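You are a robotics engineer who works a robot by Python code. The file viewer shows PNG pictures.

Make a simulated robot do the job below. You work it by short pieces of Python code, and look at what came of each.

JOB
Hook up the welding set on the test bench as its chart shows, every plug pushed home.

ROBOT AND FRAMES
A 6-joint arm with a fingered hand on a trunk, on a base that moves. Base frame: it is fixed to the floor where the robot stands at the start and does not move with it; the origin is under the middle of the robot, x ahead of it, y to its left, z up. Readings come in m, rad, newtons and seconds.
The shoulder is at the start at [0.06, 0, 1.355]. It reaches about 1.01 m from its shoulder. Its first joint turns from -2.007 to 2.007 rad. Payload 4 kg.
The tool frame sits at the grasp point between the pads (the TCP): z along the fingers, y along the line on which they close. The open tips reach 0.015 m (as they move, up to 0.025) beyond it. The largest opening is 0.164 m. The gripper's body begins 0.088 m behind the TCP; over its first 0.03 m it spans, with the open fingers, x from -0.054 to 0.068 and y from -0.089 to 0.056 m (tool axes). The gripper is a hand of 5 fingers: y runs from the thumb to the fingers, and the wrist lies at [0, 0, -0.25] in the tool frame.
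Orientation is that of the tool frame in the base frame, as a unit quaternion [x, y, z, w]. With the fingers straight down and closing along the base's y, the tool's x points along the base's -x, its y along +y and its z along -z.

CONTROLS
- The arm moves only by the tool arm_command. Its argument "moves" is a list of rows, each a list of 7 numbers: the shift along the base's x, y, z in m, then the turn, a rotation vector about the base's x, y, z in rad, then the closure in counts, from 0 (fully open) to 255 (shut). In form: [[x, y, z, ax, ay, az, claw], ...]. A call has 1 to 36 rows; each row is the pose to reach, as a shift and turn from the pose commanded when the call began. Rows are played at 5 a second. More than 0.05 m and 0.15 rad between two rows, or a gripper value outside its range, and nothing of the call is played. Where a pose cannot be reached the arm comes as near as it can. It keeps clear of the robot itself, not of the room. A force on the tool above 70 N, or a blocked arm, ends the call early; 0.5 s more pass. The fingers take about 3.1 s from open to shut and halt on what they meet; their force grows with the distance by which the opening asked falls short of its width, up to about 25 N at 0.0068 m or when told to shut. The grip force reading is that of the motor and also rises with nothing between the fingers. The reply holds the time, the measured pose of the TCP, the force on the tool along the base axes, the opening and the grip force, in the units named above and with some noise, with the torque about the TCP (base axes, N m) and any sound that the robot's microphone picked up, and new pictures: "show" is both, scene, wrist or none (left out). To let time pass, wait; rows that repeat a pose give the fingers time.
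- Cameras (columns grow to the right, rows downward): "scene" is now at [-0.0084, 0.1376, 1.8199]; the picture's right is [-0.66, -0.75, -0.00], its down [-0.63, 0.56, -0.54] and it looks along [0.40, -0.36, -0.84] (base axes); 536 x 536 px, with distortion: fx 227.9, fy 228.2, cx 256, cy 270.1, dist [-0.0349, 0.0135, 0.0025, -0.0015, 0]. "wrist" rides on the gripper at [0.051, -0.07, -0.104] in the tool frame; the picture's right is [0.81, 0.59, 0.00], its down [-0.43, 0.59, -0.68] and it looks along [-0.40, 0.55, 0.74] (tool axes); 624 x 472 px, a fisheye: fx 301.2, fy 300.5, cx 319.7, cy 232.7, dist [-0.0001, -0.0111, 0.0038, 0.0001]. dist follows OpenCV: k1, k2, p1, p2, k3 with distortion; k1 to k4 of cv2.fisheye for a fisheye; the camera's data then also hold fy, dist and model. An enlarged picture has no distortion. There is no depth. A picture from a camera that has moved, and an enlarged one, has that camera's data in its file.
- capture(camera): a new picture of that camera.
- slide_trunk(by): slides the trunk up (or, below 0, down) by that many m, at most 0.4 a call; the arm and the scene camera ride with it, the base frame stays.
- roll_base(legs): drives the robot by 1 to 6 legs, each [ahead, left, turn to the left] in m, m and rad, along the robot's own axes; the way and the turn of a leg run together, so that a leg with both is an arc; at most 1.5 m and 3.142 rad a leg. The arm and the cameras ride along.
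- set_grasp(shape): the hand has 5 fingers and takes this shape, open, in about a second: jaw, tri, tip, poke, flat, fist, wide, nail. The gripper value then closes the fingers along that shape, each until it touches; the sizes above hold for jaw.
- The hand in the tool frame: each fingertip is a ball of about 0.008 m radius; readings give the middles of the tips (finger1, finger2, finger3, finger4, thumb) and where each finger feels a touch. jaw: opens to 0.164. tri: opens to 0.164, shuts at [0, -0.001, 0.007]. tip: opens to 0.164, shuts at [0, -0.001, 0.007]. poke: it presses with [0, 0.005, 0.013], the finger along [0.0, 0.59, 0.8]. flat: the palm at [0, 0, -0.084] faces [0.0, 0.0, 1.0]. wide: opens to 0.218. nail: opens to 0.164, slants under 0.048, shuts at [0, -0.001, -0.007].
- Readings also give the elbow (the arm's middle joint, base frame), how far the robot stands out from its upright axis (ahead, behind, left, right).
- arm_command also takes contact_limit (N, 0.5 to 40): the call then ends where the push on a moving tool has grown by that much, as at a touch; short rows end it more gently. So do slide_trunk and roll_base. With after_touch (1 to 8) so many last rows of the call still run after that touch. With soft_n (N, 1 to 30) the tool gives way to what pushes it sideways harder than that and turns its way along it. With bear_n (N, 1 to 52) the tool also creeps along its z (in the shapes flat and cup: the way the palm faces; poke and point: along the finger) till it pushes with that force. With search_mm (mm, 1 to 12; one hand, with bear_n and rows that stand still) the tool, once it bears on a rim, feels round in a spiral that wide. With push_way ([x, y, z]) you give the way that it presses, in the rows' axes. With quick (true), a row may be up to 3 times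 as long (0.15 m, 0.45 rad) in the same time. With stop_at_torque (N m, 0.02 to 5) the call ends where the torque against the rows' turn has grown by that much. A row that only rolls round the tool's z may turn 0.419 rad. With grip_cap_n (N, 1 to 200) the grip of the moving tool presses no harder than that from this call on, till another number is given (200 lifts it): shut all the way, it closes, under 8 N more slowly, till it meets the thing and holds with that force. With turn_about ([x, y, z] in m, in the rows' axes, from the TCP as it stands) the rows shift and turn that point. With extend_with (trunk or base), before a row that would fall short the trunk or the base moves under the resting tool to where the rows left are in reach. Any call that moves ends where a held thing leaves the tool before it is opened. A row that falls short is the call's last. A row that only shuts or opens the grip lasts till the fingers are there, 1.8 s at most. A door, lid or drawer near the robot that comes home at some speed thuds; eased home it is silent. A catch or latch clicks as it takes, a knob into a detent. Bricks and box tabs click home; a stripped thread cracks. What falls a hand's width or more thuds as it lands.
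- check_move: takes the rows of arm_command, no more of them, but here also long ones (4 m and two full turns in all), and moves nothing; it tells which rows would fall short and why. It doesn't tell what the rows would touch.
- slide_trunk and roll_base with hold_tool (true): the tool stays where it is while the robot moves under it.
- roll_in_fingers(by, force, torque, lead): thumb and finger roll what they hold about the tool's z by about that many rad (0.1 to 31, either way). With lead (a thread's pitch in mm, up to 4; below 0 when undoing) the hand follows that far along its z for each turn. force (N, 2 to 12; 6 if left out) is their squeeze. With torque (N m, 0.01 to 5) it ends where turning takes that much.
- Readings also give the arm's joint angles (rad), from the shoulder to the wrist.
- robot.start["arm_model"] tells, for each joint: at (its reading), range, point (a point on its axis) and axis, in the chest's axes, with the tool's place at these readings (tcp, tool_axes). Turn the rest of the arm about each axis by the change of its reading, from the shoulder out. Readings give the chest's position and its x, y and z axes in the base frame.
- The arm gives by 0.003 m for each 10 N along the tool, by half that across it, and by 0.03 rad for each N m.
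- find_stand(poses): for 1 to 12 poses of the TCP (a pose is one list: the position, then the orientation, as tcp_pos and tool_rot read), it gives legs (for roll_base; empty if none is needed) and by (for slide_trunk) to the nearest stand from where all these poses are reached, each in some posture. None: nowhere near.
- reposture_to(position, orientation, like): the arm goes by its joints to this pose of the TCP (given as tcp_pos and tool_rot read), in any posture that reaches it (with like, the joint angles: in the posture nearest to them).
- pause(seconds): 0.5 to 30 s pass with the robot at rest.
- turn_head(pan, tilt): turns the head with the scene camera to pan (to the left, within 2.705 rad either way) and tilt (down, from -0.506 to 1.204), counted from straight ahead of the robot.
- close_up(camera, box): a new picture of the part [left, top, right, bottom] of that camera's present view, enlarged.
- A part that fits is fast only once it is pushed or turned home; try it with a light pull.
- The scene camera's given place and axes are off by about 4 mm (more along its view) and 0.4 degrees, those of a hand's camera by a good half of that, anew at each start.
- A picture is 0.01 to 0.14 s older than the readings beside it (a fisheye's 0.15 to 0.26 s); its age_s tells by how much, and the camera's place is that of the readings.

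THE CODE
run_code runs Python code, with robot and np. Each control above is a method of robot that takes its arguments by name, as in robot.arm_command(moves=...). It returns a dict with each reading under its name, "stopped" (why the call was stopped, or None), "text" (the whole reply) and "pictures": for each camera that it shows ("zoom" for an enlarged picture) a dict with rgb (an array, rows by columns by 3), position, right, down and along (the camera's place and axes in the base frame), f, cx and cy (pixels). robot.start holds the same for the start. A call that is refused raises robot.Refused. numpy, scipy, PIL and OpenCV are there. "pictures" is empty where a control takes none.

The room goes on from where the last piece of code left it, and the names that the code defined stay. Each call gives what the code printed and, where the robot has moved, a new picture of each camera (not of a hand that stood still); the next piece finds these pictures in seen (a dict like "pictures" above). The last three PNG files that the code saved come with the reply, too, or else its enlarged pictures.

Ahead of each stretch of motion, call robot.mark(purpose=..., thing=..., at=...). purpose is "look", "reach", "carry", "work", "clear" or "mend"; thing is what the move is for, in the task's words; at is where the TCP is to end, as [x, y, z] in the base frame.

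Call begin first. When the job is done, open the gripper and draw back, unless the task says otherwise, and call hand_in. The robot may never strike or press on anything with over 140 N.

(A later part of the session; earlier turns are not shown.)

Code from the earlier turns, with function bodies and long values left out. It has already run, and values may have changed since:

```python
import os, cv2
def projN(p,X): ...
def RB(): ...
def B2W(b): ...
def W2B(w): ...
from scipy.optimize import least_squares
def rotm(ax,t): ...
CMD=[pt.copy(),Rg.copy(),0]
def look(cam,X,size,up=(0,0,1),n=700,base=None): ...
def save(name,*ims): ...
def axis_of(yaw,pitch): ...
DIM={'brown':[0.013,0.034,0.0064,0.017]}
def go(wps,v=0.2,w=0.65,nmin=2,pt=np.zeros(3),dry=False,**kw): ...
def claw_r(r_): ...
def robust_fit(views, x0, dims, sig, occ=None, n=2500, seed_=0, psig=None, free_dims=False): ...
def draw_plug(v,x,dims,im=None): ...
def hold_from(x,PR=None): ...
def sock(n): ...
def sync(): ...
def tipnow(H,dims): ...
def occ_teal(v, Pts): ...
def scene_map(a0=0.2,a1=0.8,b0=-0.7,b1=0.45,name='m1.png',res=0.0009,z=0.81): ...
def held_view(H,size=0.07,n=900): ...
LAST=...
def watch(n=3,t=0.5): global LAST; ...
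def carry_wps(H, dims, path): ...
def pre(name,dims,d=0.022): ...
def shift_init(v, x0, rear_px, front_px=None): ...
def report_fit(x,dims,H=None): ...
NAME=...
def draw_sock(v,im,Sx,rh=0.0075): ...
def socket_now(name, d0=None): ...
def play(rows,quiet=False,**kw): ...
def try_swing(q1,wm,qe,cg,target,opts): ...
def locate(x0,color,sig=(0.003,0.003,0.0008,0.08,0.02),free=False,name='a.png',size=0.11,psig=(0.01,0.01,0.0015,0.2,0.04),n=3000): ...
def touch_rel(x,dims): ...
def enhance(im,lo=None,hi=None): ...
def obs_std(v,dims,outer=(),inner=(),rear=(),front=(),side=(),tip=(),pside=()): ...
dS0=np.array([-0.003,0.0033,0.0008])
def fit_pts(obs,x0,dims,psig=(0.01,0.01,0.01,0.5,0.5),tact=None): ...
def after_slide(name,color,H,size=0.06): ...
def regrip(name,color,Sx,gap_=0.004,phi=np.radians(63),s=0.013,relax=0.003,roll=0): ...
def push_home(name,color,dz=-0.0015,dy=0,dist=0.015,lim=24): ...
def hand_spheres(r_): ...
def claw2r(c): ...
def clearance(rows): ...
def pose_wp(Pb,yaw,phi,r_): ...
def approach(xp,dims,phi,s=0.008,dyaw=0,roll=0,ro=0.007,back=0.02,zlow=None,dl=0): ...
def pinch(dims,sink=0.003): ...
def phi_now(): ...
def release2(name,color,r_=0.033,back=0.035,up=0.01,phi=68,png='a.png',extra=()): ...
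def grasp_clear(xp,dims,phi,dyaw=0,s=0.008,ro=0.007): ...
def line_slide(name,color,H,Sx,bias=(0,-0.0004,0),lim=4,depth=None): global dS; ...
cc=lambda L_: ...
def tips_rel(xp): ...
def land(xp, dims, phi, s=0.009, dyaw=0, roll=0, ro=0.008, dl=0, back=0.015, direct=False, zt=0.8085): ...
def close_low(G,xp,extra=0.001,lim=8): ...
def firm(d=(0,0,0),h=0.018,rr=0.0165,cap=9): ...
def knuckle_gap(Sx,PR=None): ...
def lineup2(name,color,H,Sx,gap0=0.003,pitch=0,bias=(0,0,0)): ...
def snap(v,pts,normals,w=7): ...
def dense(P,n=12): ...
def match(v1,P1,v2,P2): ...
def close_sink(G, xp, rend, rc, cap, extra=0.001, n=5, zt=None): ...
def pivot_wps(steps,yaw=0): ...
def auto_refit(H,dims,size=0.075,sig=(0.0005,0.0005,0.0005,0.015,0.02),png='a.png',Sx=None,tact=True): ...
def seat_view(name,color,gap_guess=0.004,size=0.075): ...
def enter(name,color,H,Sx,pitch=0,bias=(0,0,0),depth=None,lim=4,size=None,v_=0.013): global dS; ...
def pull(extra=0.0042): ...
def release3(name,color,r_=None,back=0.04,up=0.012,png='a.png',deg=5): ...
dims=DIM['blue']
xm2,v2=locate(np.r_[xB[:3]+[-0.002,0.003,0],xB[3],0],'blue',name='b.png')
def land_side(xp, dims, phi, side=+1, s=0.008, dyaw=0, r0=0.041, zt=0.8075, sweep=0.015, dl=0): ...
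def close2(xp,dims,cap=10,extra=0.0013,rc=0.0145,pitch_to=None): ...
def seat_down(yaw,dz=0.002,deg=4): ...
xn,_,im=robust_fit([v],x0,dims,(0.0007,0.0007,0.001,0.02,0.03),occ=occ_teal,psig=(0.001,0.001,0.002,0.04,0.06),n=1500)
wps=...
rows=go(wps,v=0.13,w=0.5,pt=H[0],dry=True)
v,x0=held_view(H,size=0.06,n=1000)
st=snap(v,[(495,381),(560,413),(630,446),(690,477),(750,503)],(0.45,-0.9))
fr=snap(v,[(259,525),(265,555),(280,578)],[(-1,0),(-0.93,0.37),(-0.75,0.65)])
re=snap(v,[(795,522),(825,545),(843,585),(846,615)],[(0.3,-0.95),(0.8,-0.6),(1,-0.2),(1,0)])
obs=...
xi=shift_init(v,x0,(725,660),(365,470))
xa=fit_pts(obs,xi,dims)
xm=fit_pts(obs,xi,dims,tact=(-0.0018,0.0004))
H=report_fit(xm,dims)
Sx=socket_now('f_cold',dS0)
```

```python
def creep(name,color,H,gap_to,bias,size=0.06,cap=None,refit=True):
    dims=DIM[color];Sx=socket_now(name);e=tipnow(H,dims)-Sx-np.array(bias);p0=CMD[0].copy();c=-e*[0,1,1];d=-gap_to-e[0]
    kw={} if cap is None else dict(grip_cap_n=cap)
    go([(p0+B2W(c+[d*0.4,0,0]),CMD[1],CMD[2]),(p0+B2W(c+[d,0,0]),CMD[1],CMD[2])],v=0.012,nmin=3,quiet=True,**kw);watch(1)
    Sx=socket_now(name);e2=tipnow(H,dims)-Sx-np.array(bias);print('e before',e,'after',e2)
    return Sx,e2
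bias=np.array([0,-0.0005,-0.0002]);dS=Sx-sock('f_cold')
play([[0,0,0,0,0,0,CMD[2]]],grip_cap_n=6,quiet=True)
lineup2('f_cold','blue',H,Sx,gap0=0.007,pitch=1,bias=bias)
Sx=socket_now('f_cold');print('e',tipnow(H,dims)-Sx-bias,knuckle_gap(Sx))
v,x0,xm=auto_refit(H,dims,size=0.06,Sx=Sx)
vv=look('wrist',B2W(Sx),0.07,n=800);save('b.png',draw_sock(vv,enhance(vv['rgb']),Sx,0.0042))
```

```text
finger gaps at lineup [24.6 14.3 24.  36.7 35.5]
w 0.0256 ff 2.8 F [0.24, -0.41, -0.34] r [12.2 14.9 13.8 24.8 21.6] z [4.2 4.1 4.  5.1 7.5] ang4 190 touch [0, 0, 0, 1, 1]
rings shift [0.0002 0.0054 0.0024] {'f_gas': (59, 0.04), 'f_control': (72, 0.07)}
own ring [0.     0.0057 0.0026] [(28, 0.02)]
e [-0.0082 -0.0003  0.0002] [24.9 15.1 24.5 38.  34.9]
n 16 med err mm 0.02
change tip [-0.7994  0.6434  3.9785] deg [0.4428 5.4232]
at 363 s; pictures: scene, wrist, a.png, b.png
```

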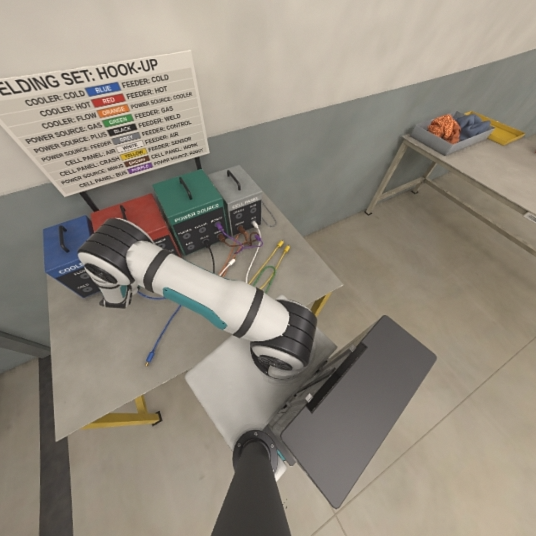

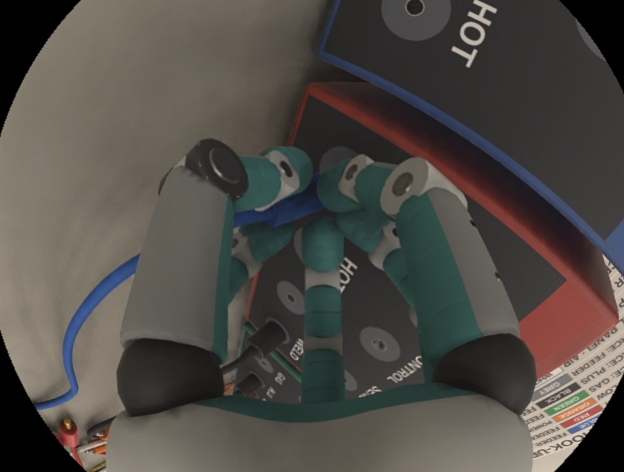

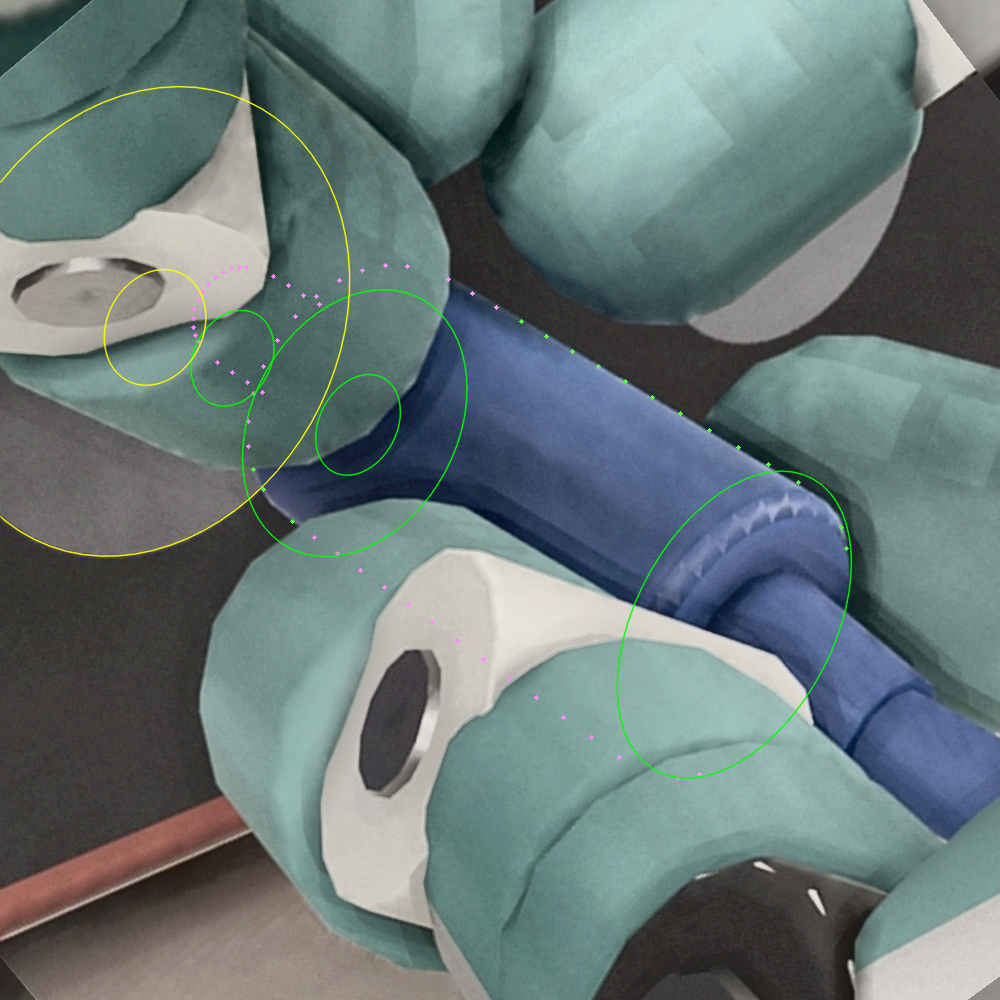

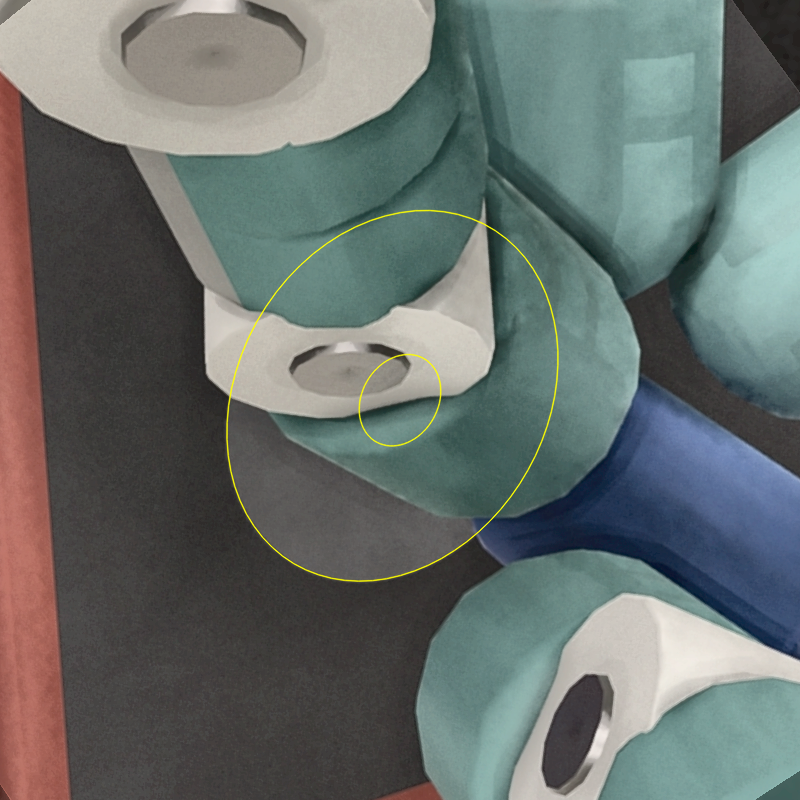

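```python
H=hold_from(xm)
play([[0,0,0,0,0,0,claw_r(0.014)]]*2,grip_cap_n=12,quiet=True);watch(2)
v,x0=held_view(H,size=0.06,n=1000);save('a.png',draw_plug(v,x0,dims,enhance(v['rgb'])))
```

```text
w 0.0232 ff 8.1 F [0.12, -0.15, 0.04] r [ 7.2 10.4 11.3 21.3 19.8] z [2.1 2.8 2.1 3.9 5.6] ang4 182 touch [0, 0, 0, 1, 1]
w 0.0231 ff 8.2 F [0.03, -0.03, -0.4] r [ 7.2 10.4 11.3 21.3 19.8] z [2.1 2.8 2.1 3.9 5.6] ang4 182 touch [0, 0, 0, 1, 1]
at 365 s; pictures: scene, wrist, a.png
```

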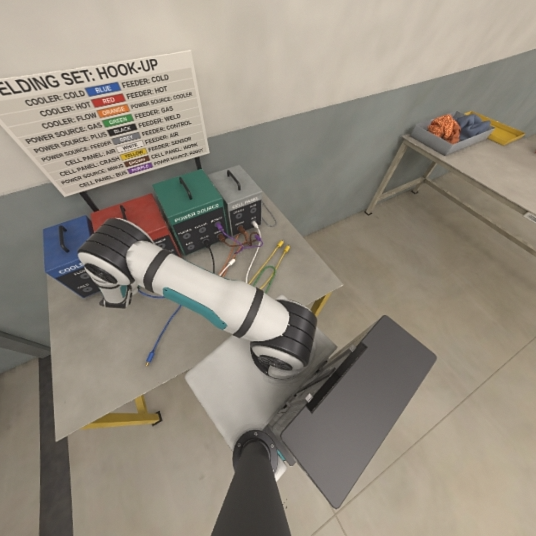

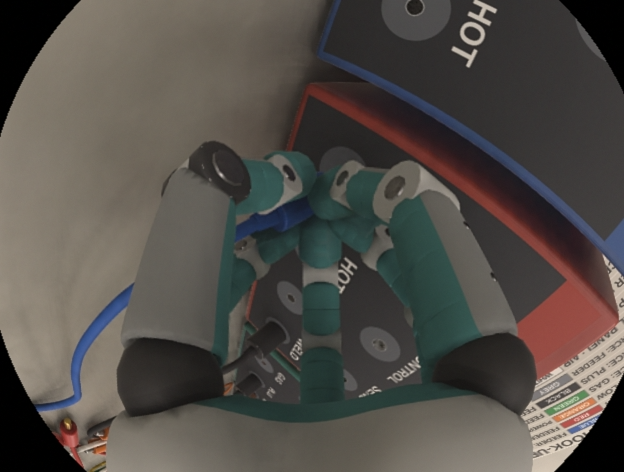

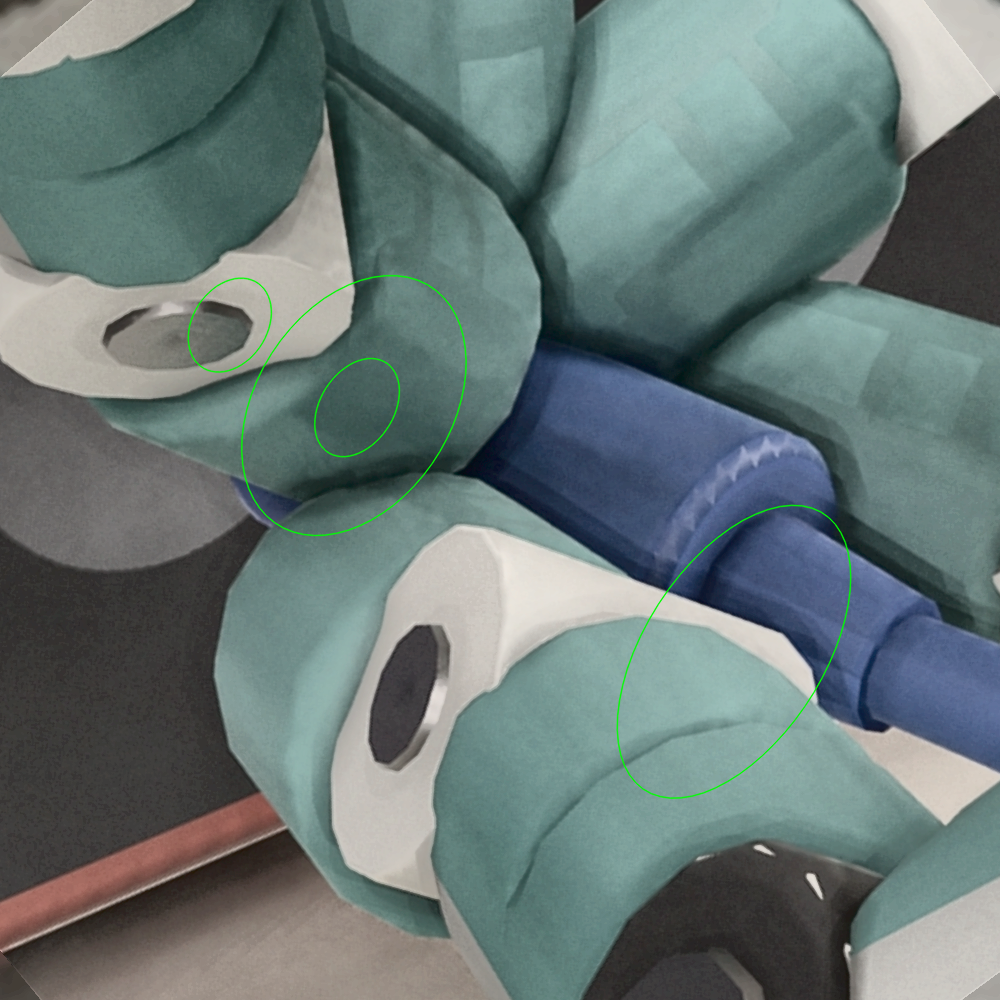

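```python
st=snap(v,[(548,341),(600,352),(660,377),(710,398),(760,420)],(0.37,-0.93))
fr=snap(v,[(233,482),(243,503),(262,521)],[(-0.95,0.3),(-0.8,0.6),(-0.55,0.85)]);re=snap(v,[(795,436),(820,458),(833,490),(836,512)],[(0.4,-0.9),(0.8,-0.55),(1,-0.2),(1,0)])
print(np.round(st,1),np.round(fr,1),np.round(re,1))
obs=obs_std(v,dims,outer=[(652,560),(668,515),(700,470),(735,443),(765,433)],inner=[(675,570),(690,525),(718,484),(755,458)],rear=re,front=fr,side=st)
xi=shift_init(v,x0,(735,580),(335,410))
xa=fit_pts(obs,xi,dims);report_fit(xa,dims)
xm=fit_pts(obs,xi,dims,tact=(-0.0018,0.0004));H=report_fit(xm,dims);touch_rel(xm,dims)
Sx=socket_now('f_cold');print(Sx,knuckle_gap(Sx))
for x_ in (xa,xm):print('tip-S',x_[:3]+(dims[1]+dims[3])*W2B(axis_of(*x_[3:]))-Sx)
save('a.png',draw_sock(v,draw_plug(v,xm,dims,enhance(v['rgb'])),Sx,0.0042))
```

```text
[[545.4 347.5]
 [599.1 354.3]
 [659.6 377.9]
 [709.7 398.7]
 [760.2 419.5]] [[232.  482.3]
 [244.8 501.6]
 [261.  522.5]] [[795.5 434.9]
 [822.1 456.6]
 [833.5 489.9]
 [836.5 512. ]]
rms 1.48 sd [0.0007 0.0008 0.0004 0.0101 0.0103]
plug [0.663  0.1337 0.858 ] [7.2    2.2741] tips s [15.8 22.4 15.1  5.2  8.7] radial [16.2 21.1 18.4 14.2 14.5] phi_eff 47
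rms 1.63 sd [0.0006 0.0007 0.0004 0.0102 0.009 ]
plug [0.6618 0.1351 0.8587] [6.4958 2.5715] tips s [16.8 23.5 16.3  6.4  9.6] radial [14.8 20.3 18.4 15.5 13.1] phi_eff 47
tips (s,l,u) [[16.8, 7.6, 12.7], [23.5, -0.4, 20.3], [16.3, -10.7, 15.0], [6.4, -15.3, 2.3], [9.6, 13.1, -1.3]]
touch (s,l,u) [None, None, None, [7.2, -10.3, 1.6], [9.0, 7.9, -1.8]]
rings shift [0.0003 0.0053 0.0023] {'f_gas': (54, 0.04), 'f_control': (72, 0.07)}
own ring [0.0001 0.0056 0.0025] [(35, 0.02)]
[0.7171 0.1377 0.8575] [28.6 18.5 27.1 35.8 35.7]
tip-S [-0.0065  0.002   0.0024]
tip-S [-0.0077  0.0028  0.0034]
at 365 s; pictures: a.png
```

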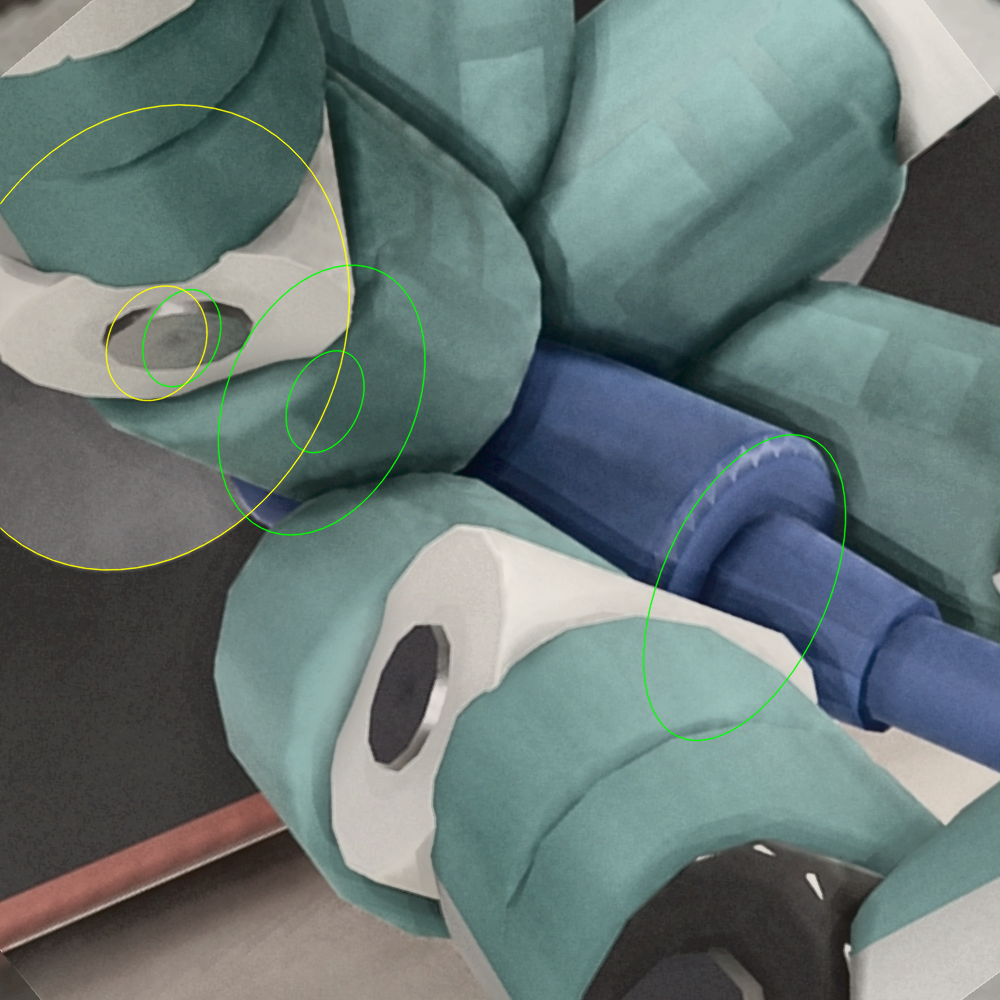

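```python
def circ_res(v,x,s,r_,pts):
    t=np.linspace(0,2*np.pi,721);f=axis_of(x[3],x[4]);e1=np.cross(f,[0,0,1]);e1/=np.linalg.norm(e1);e2=np.cross(f,e1)
    uv=np.stack(projN(v,B2W(x[:3])+s*f+r_*(np.cos(t)[:,None]*e1+np.sin(t)[:,None]*e2)),-1)
    return [np.linalg.norm(uv-p,axis=1).min() for p in pts]
v2z=look('wrist',B2W(xm2[:3])-0.003*axis_of(*xm2[3:]),0.04,n=800,base=v2['raw']) if False else None
cr=cv2.resize(enhance(v2['rgb'])[400:600,350:550],None,fx=4,fy=4,interpolation=cv2.INTER_CUBIC);save('b.png',cr)
cr=cv2.resize(enhance(v['rgb'])[400:780,620:1000],None,fx=2.5,fy=2.5,interpolation=cv2.INTER_CUBIC);save('a.png',cr)
```

```text
at 365 s; pictures: b.png, a.png
```

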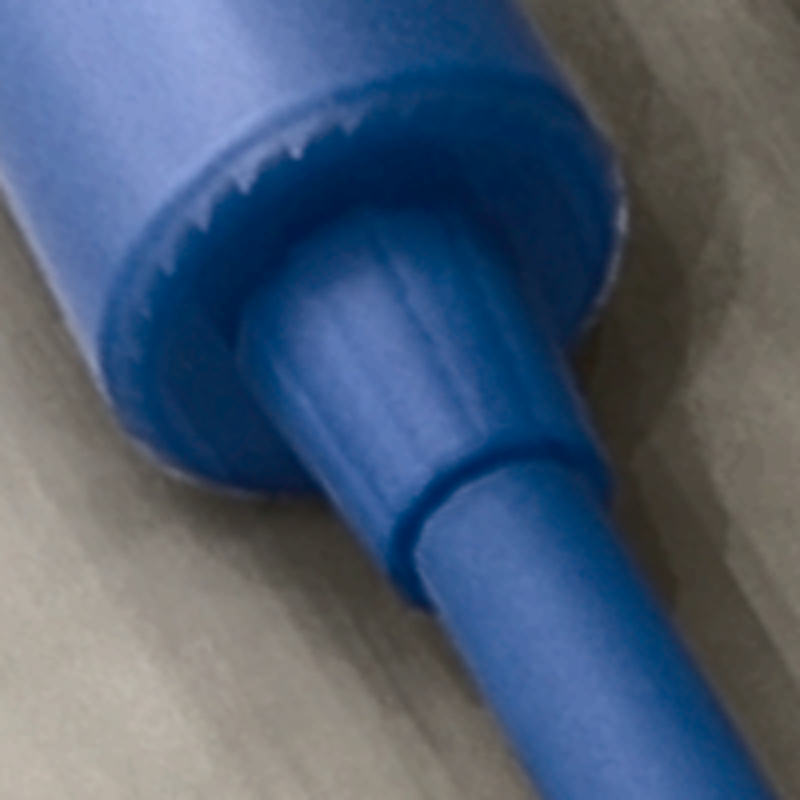

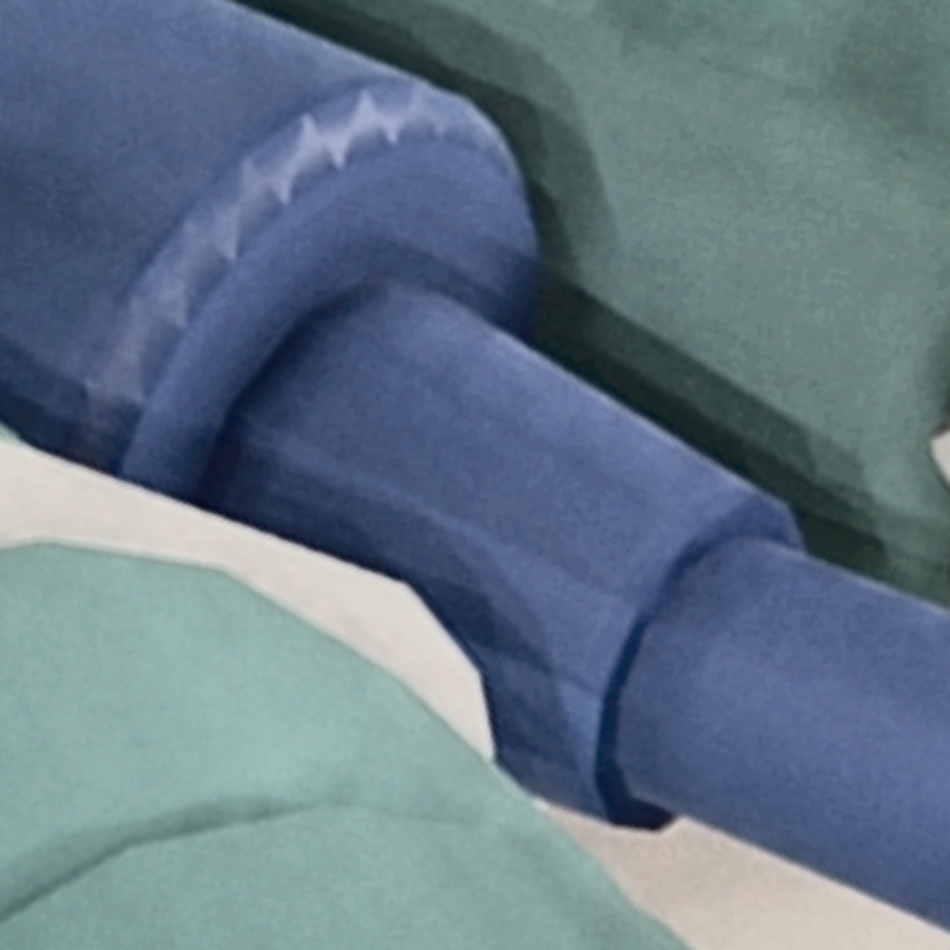

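```python
c2=lambda L_:[(350+a/4,400+b/4) for a,b in L_]
pe=c2([(388,568),(397,520),(440,470),(490,445),(560,436),(598,460),(613,498),(412,604)])
s=least_squares(lambda z:circ_res(v2,xm2,z[0],z[1],pe),[-0.0105,0.0043],x_scale=1e-3);print(s.x,s.fun.round(1));NECK={'blue':tuple(s.x)}
c1=lambda L_:[(620+a/2.5,400+b/2.5) for a,b in L_]
pn=c1([(596,770),(606,690),(637,612),(688,540),(750,495),(787,505),(802,545),(610,822),(655,828)])
obs=obs_std(v,dims,outer=c1([(85,385),(130,290),(190,210),(250,155),(310,110)]),inner=c1([(122,470),(150,390),(215,290),(290,205),(370,150)]),rear=re,front=fr,side=st[2:])+[(v,('c',)+NECK['blue'],pn)]
xa=fit_pts(obs,xm,dims);report_fit(xa,dims)
xm=fit_pts(obs,xm,dims,tact=(-0.0018,0.0004));H=report_fit(xm,dims);touch_rel(xm,dims)
for x_ in (xa,xm):print('tip-S',x_[:3]+(dims[1]+dims[3])*W2B(axis_of(*x_[3:]))-Sx)
save('a.png',draw_sock(v,draw_plug(v,xm,dims,enhance(v['rgb'])),Sx,0.0042))
```

```text
[-0.0103  0.0038] [0.8 0.2 0.4 0.2 0.5 0.4 0.9 0.3]
rms 0.95 sd [0.0004 0.0004 0.0003 0.0078 0.0084]
plug [0.6618 0.1351 0.8586] [6.7716 4.1067] tips s [17.1 24.1 16.6  6.4  9.6] radial [14.4 19.8 18.3 15.6 13. ] phi_eff 46
rms 0.96 sd [0.0003 0.0004 0.0002 0.0076 0.0084]
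plug [0.6616 0.1354 0.8587] [6.645  4.0542] tips s [17.3 24.2 16.8  6.6  9.7] radial [14.2 19.6 18.3 15.8 12.8] phi_eff 46
tips (s,l,u) [[17.3, 7.2, 12.2], [24.2, -0.8, 19.6], [16.8, -11.1, 14.6], [6.6, -15.7, 2.1], [9.7, 12.7, -1.5]]
touch (s,l,u) [None, None, None, [7.4, -10.7, 1.4], [9.2, 7.5, -2.1]]
tip-S [-0.0077  0.0031  0.0045]
tip-S [-0.008   0.0032  0.0046]
at 365 s; pictures: a.png
```

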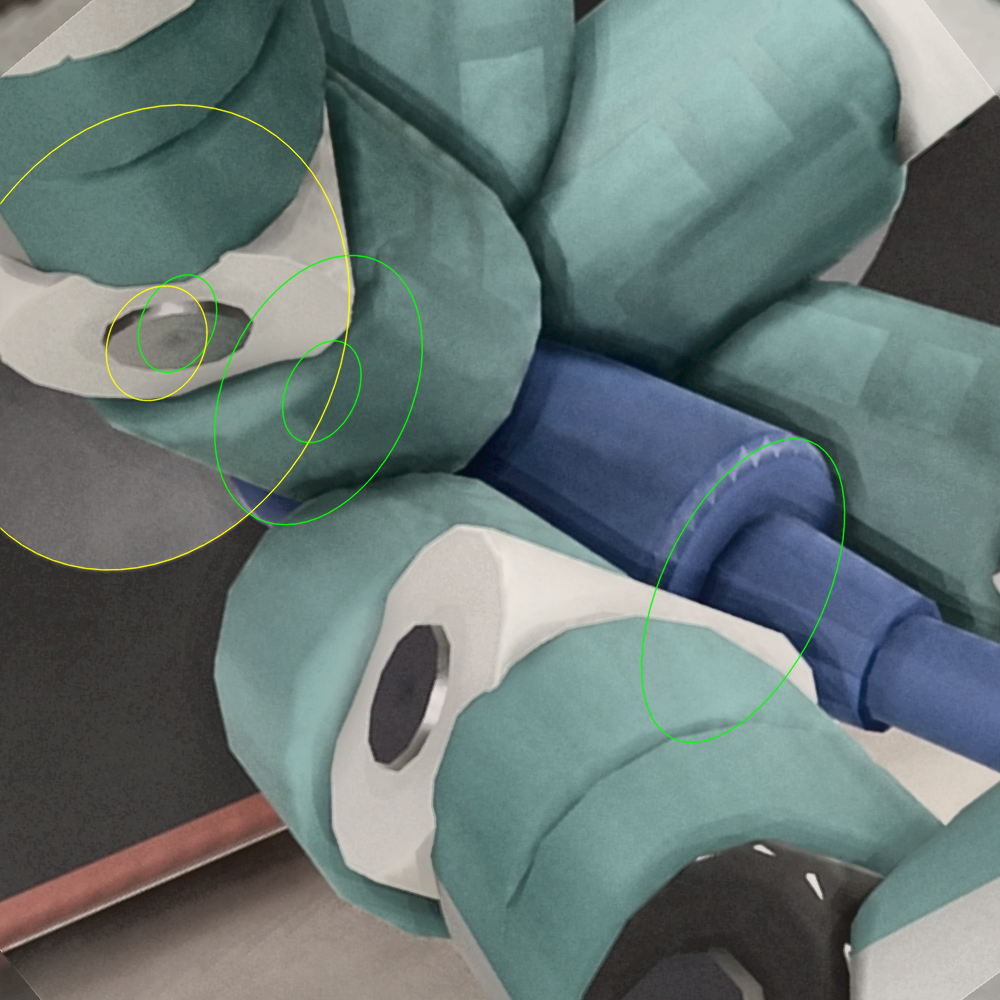

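```python
dS=Sx-sock('f_cold');bias=np.array([0,-0.0003,-0.0001])
lineup2('f_cold','blue',H,Sx,gap0=0.0045,pitch=2,bias=bias)
v,x0,xm=auto_refit(H,dims,size=0.06,Sx=None,png='b.png')
Sx,e=creep('f_cold','blue',H,0.0018,bias)
v,x0=held_view(H,size=0.06,n=1000);save('a.png',draw_sock(v,draw_plug(v,x0,dims,enhance(v['rgb'])),Sx,0.0042));print(knuckle_gap(Sx))
```

```text
finger gaps at lineup [24.1 14.  24.7 34.4 31.2]
w 0.0231 ff 8.6 F [0.06, -0.07, 0.05] r [ 7.4 10.4  9.6 21.3 19.8] z [1.8 2.8 2.9 3.9 5.6] ang4 182 touch [0, 0, 0, 1, 1]
n 10 med err mm 0.02
change tip [ 0.1848 -0.2967 -0.5215] deg [-0.2776 -0.8206]
rings shift [-0.0014  0.0059  0.0008] {'f_control': (72, 0.01)}
own ring [-0.0013  0.0057  0.0015] [(31, 0.02)]
w 0.0227 ff 7.9 F [0.1, -0.6, -0.14] r [ 7.4 10.4  9.7 21.3 19.4] z [1.8 2.8 3.3 4.6 5.8] ang4 180 touch [0, 0, 0, 1, 1]
rings shift [-0.0006  0.0048  0.0014] {'f_control': (72, 0.01)}
own ring [-0.0005  0.0046  0.0021] [(34, 0.01)]
e before [-0.0032 -0.001  -0.0007] after [-0.0012  0.     -0.0003]
[21.1 11.  21.5 30.4 27.8]
at 368 s; pictures: scene, wrist, b.png, a.png
```

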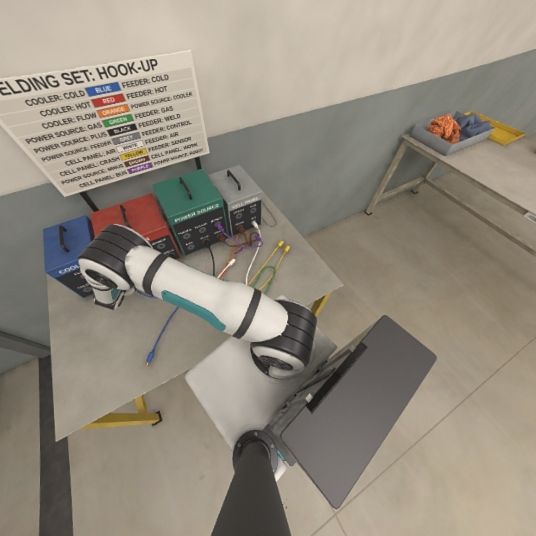

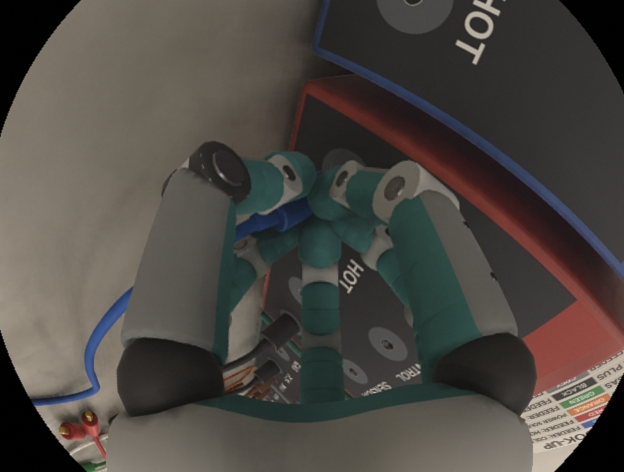

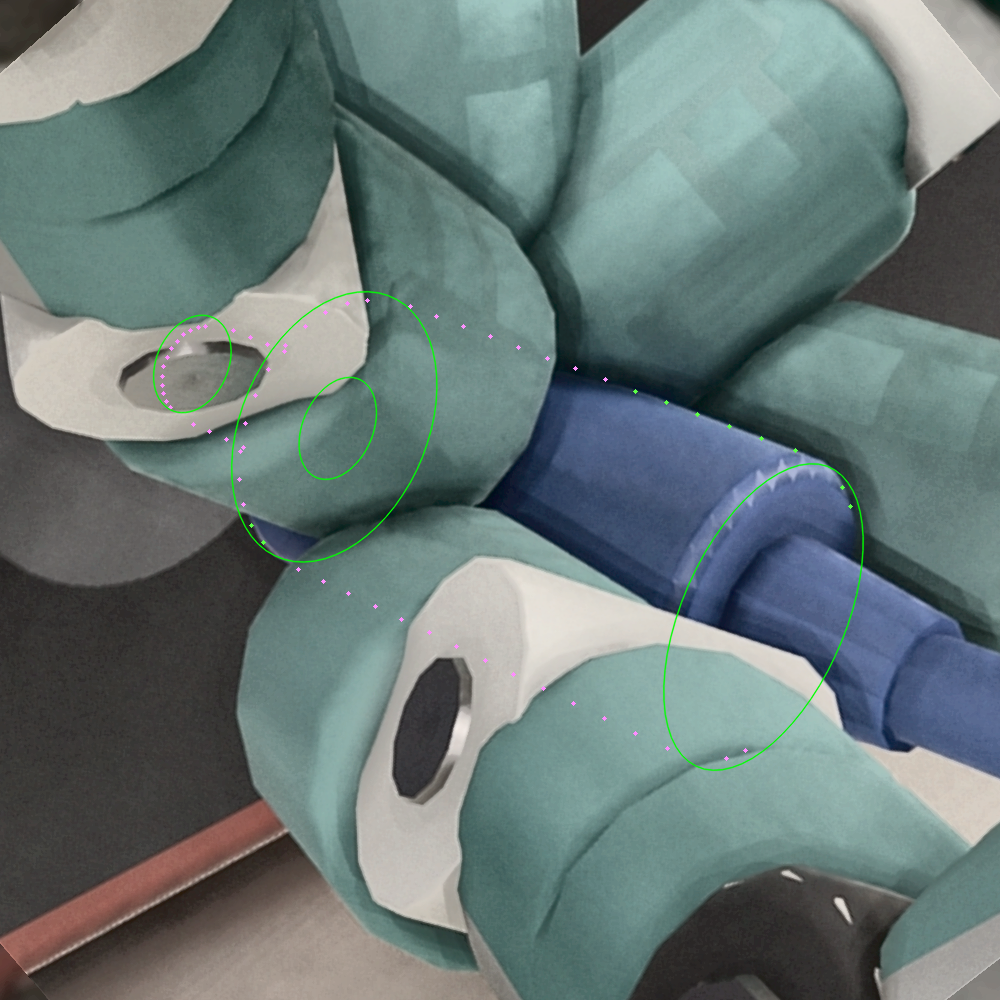

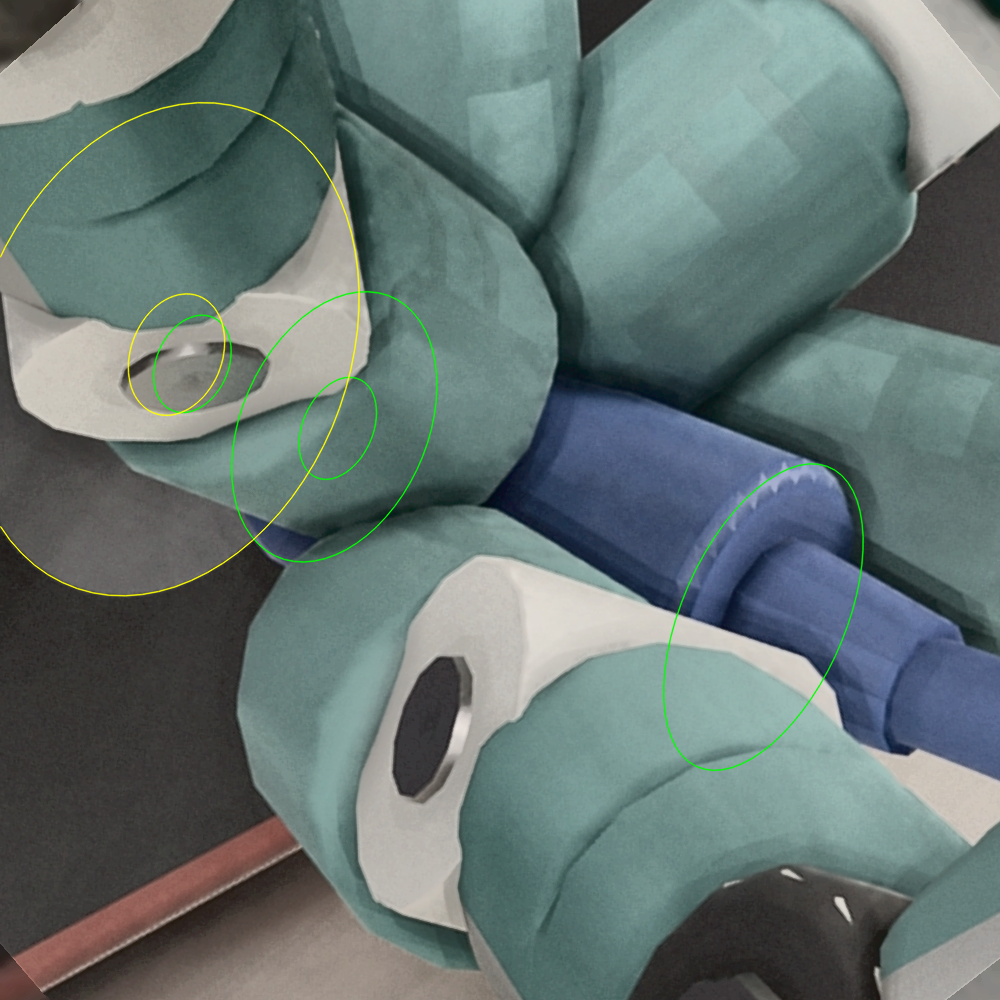

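```python
p0=CMD[0].copy()
r=go([(p0+B2W([0.001,0,0.0005]),CMD[1],CMD[2]),(p0+B2W([0.009,0,0.0007]),CMD[1],CMD[2])],v=0.01,contact_limit=2.5,quiet=True)
print('F',W2B(r['wrist_force']))
if r['stopped']:sync()
Sx,v=after_slide('f_cold','blue',H);print(knuckle_gap(Sx))
```

```text
STOPPED stopped in row 6: the force on the tool changed by as much as was asked; the commanded pose now lies on the row's line, as far along as the tool got
F [0.5434 0.3235 0.2   ]
w 0.0231 ff 8.3 F [-0.79, -0.05, 0.31] r [ 7.1 10.4 10.3 21.1 19.4] z [2.1 2.8 3.1 4.5 5.8] ang4 181 touch [0, 0, 0, 1, 1]
rings shift [-0.0007  0.0057  0.0018] {'f_control': (72, 0.02)}
own ring [-0.0007  0.0056  0.0027] [(24, 0.03)]
tip-S if unmoved in hand [ 0.0026  0.0007 -0.    ]
[17.6  7.  17.3 26.7 23.9]
at 370 s; pictures: scene, wrist, a.png
```

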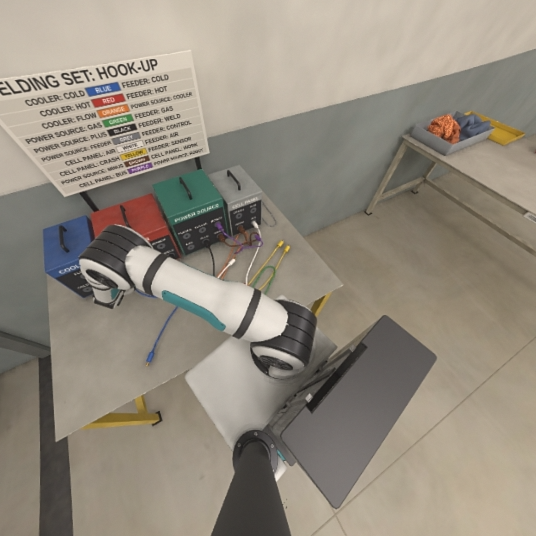

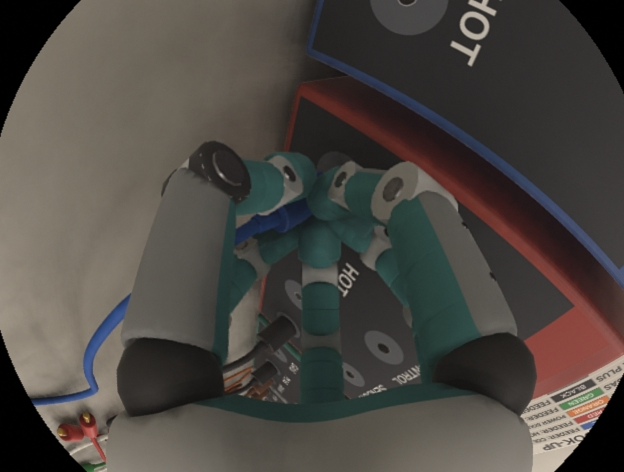

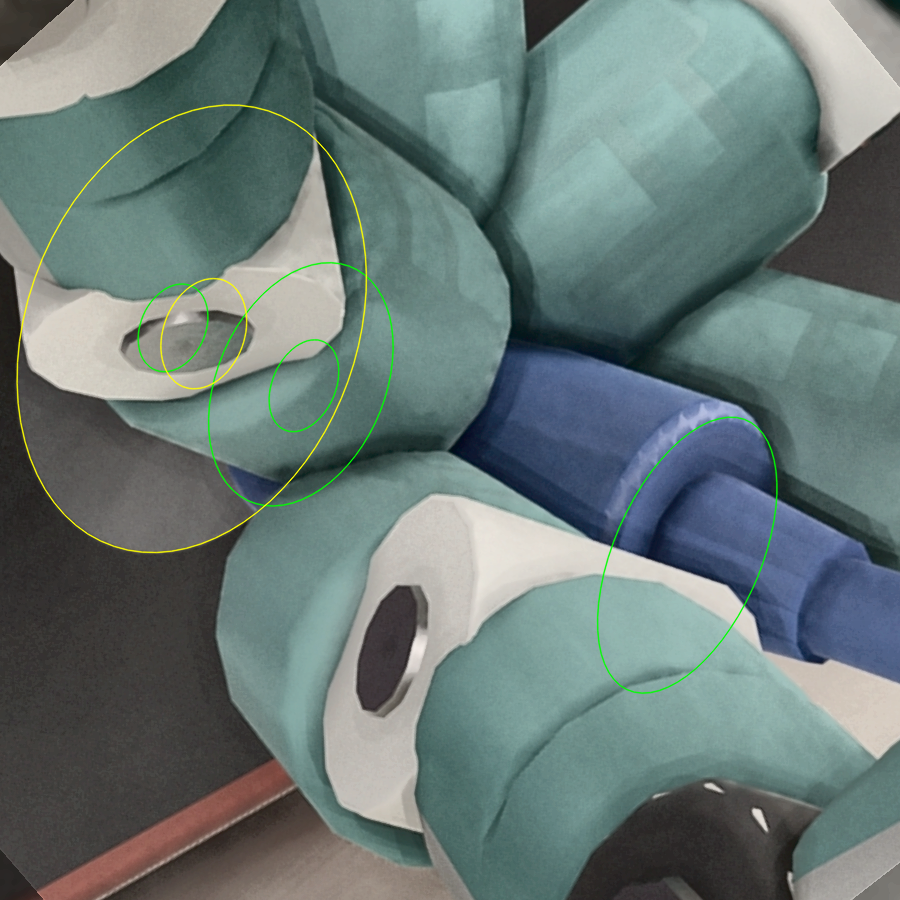

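```python
wps,pt=pivot_wps([((0.0035,-0.0003,0.0002),1.5,None),((0.009,-0.0005,0.0006),8,None)])
r=go(wps,v=0.011,w=0.14,pt=pt,contact_limit=5,quiet=True);print('F',W2B(r['wrist_force']))
if r['stopped']:sync()
Sx,v=after_slide('f_cold','blue',H);print(knuckle_gap(Sx),phi_now())
```

```text
F [-1.0778 -1.1569  0.    ]
w 0.0231 ff 8.4 F [-1.69, 0.0, -0.14] r [ 6.4  8.9  9.1 20.1 19.6] z [1.2 1.8 2.8 4.2 4.5] ang4 177 touch [0, 0, 0, 1, 1]
rings shift [-0.0002  0.0057  0.0013] {'f_gas': (56, 0.02), 'f_control': (72, 0.04)}
own ring [-0.0003  0.006   0.0017] [(21, 0.02)]
tip-S if unmoved in hand [ 0.0101 -0.0001  0.0059]
[12.9  5.8 11.8 18.3 16.6] 55.416081905178196
at 373 s; pictures: scene, wrist, a.png
```

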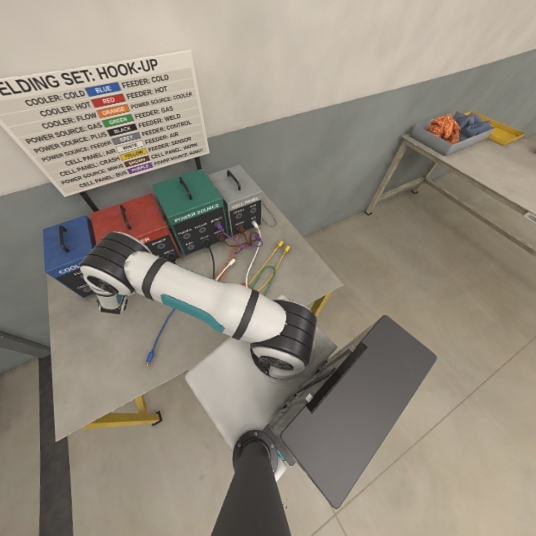

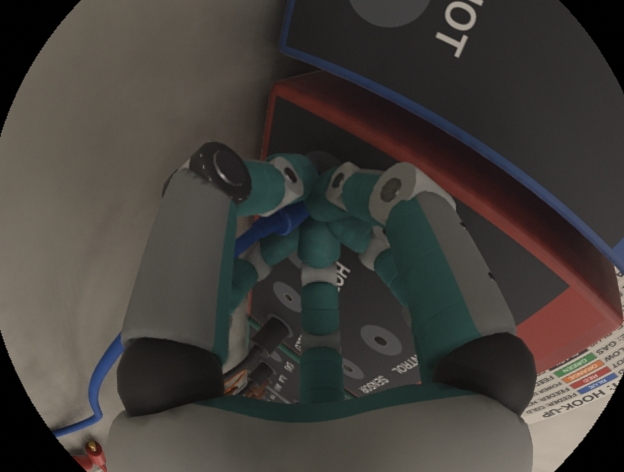

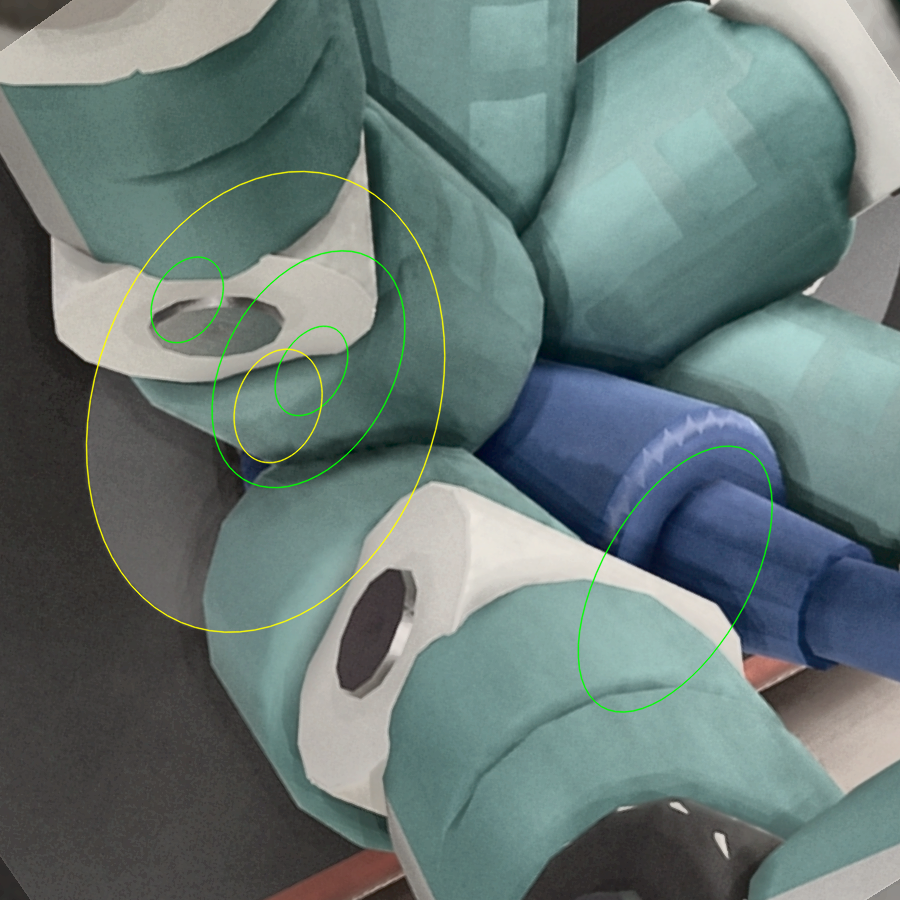

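```python
def home(name,color,dist=0.0145,deg=4,cap=18,lim=23,dz=-0.001,dy=0,rr=0.011):
    robot.mark(purpose='work',thing='push %s plug home in %s'%(color,NAME[name]),at=(CMD[0]+B2W([0.005,0,0])).tolist())
    c=claw_r(rr);wps,pt=pivot_wps([((0.003,dy,dz*0.5),deg,c),((dist,dy,dz),deg,c)])
    r=go(wps,v=0.016,w=0.12,pt=pt,contact_limit=lim,grip_cap_n=cap,quiet=True);ok='snap' in r['text'];print('F',W2B(r['wrist_force']),'SNAP' if ok else 'no snap')
    if r['stopped']:sync()
    watch(1);return ok
ok=home('f_cold','blue')
Sx=socket_now('f_cold');print(knuckle_gap(Sx))
v,x0=held_view(hold_from(np.r_[Sx+[-0.034,0,0],0,0]),size=0.06,n=900);save('a.png',draw_sock(v,draw_plug(v,x0,dims,enhance(v['rgb'])),Sx,0.0042))
```

```text
F [-8.966  1.213  3.7  ] no snap
w 0.0096 ff 16.5 F [-9.6, 2.46, 4.49] r [ 7.7  6.3  8.7 18.3 14. ] z [5.  5.1 4.7 7.  6.7] ang4 169 touch [0, 0, 0, 1, 1]
rings shift [0.0007 0.0048 0.0022] {'f_gas': (72, 0.03), 'f_control': (72, 0.06)}
own ring [0.0007 0.005  0.0028] [(16, 0.22)]
[-2.4 -5.1 -0.7  2.7  1.5]
at 375 s; pictures: scene, wrist, a.png
```

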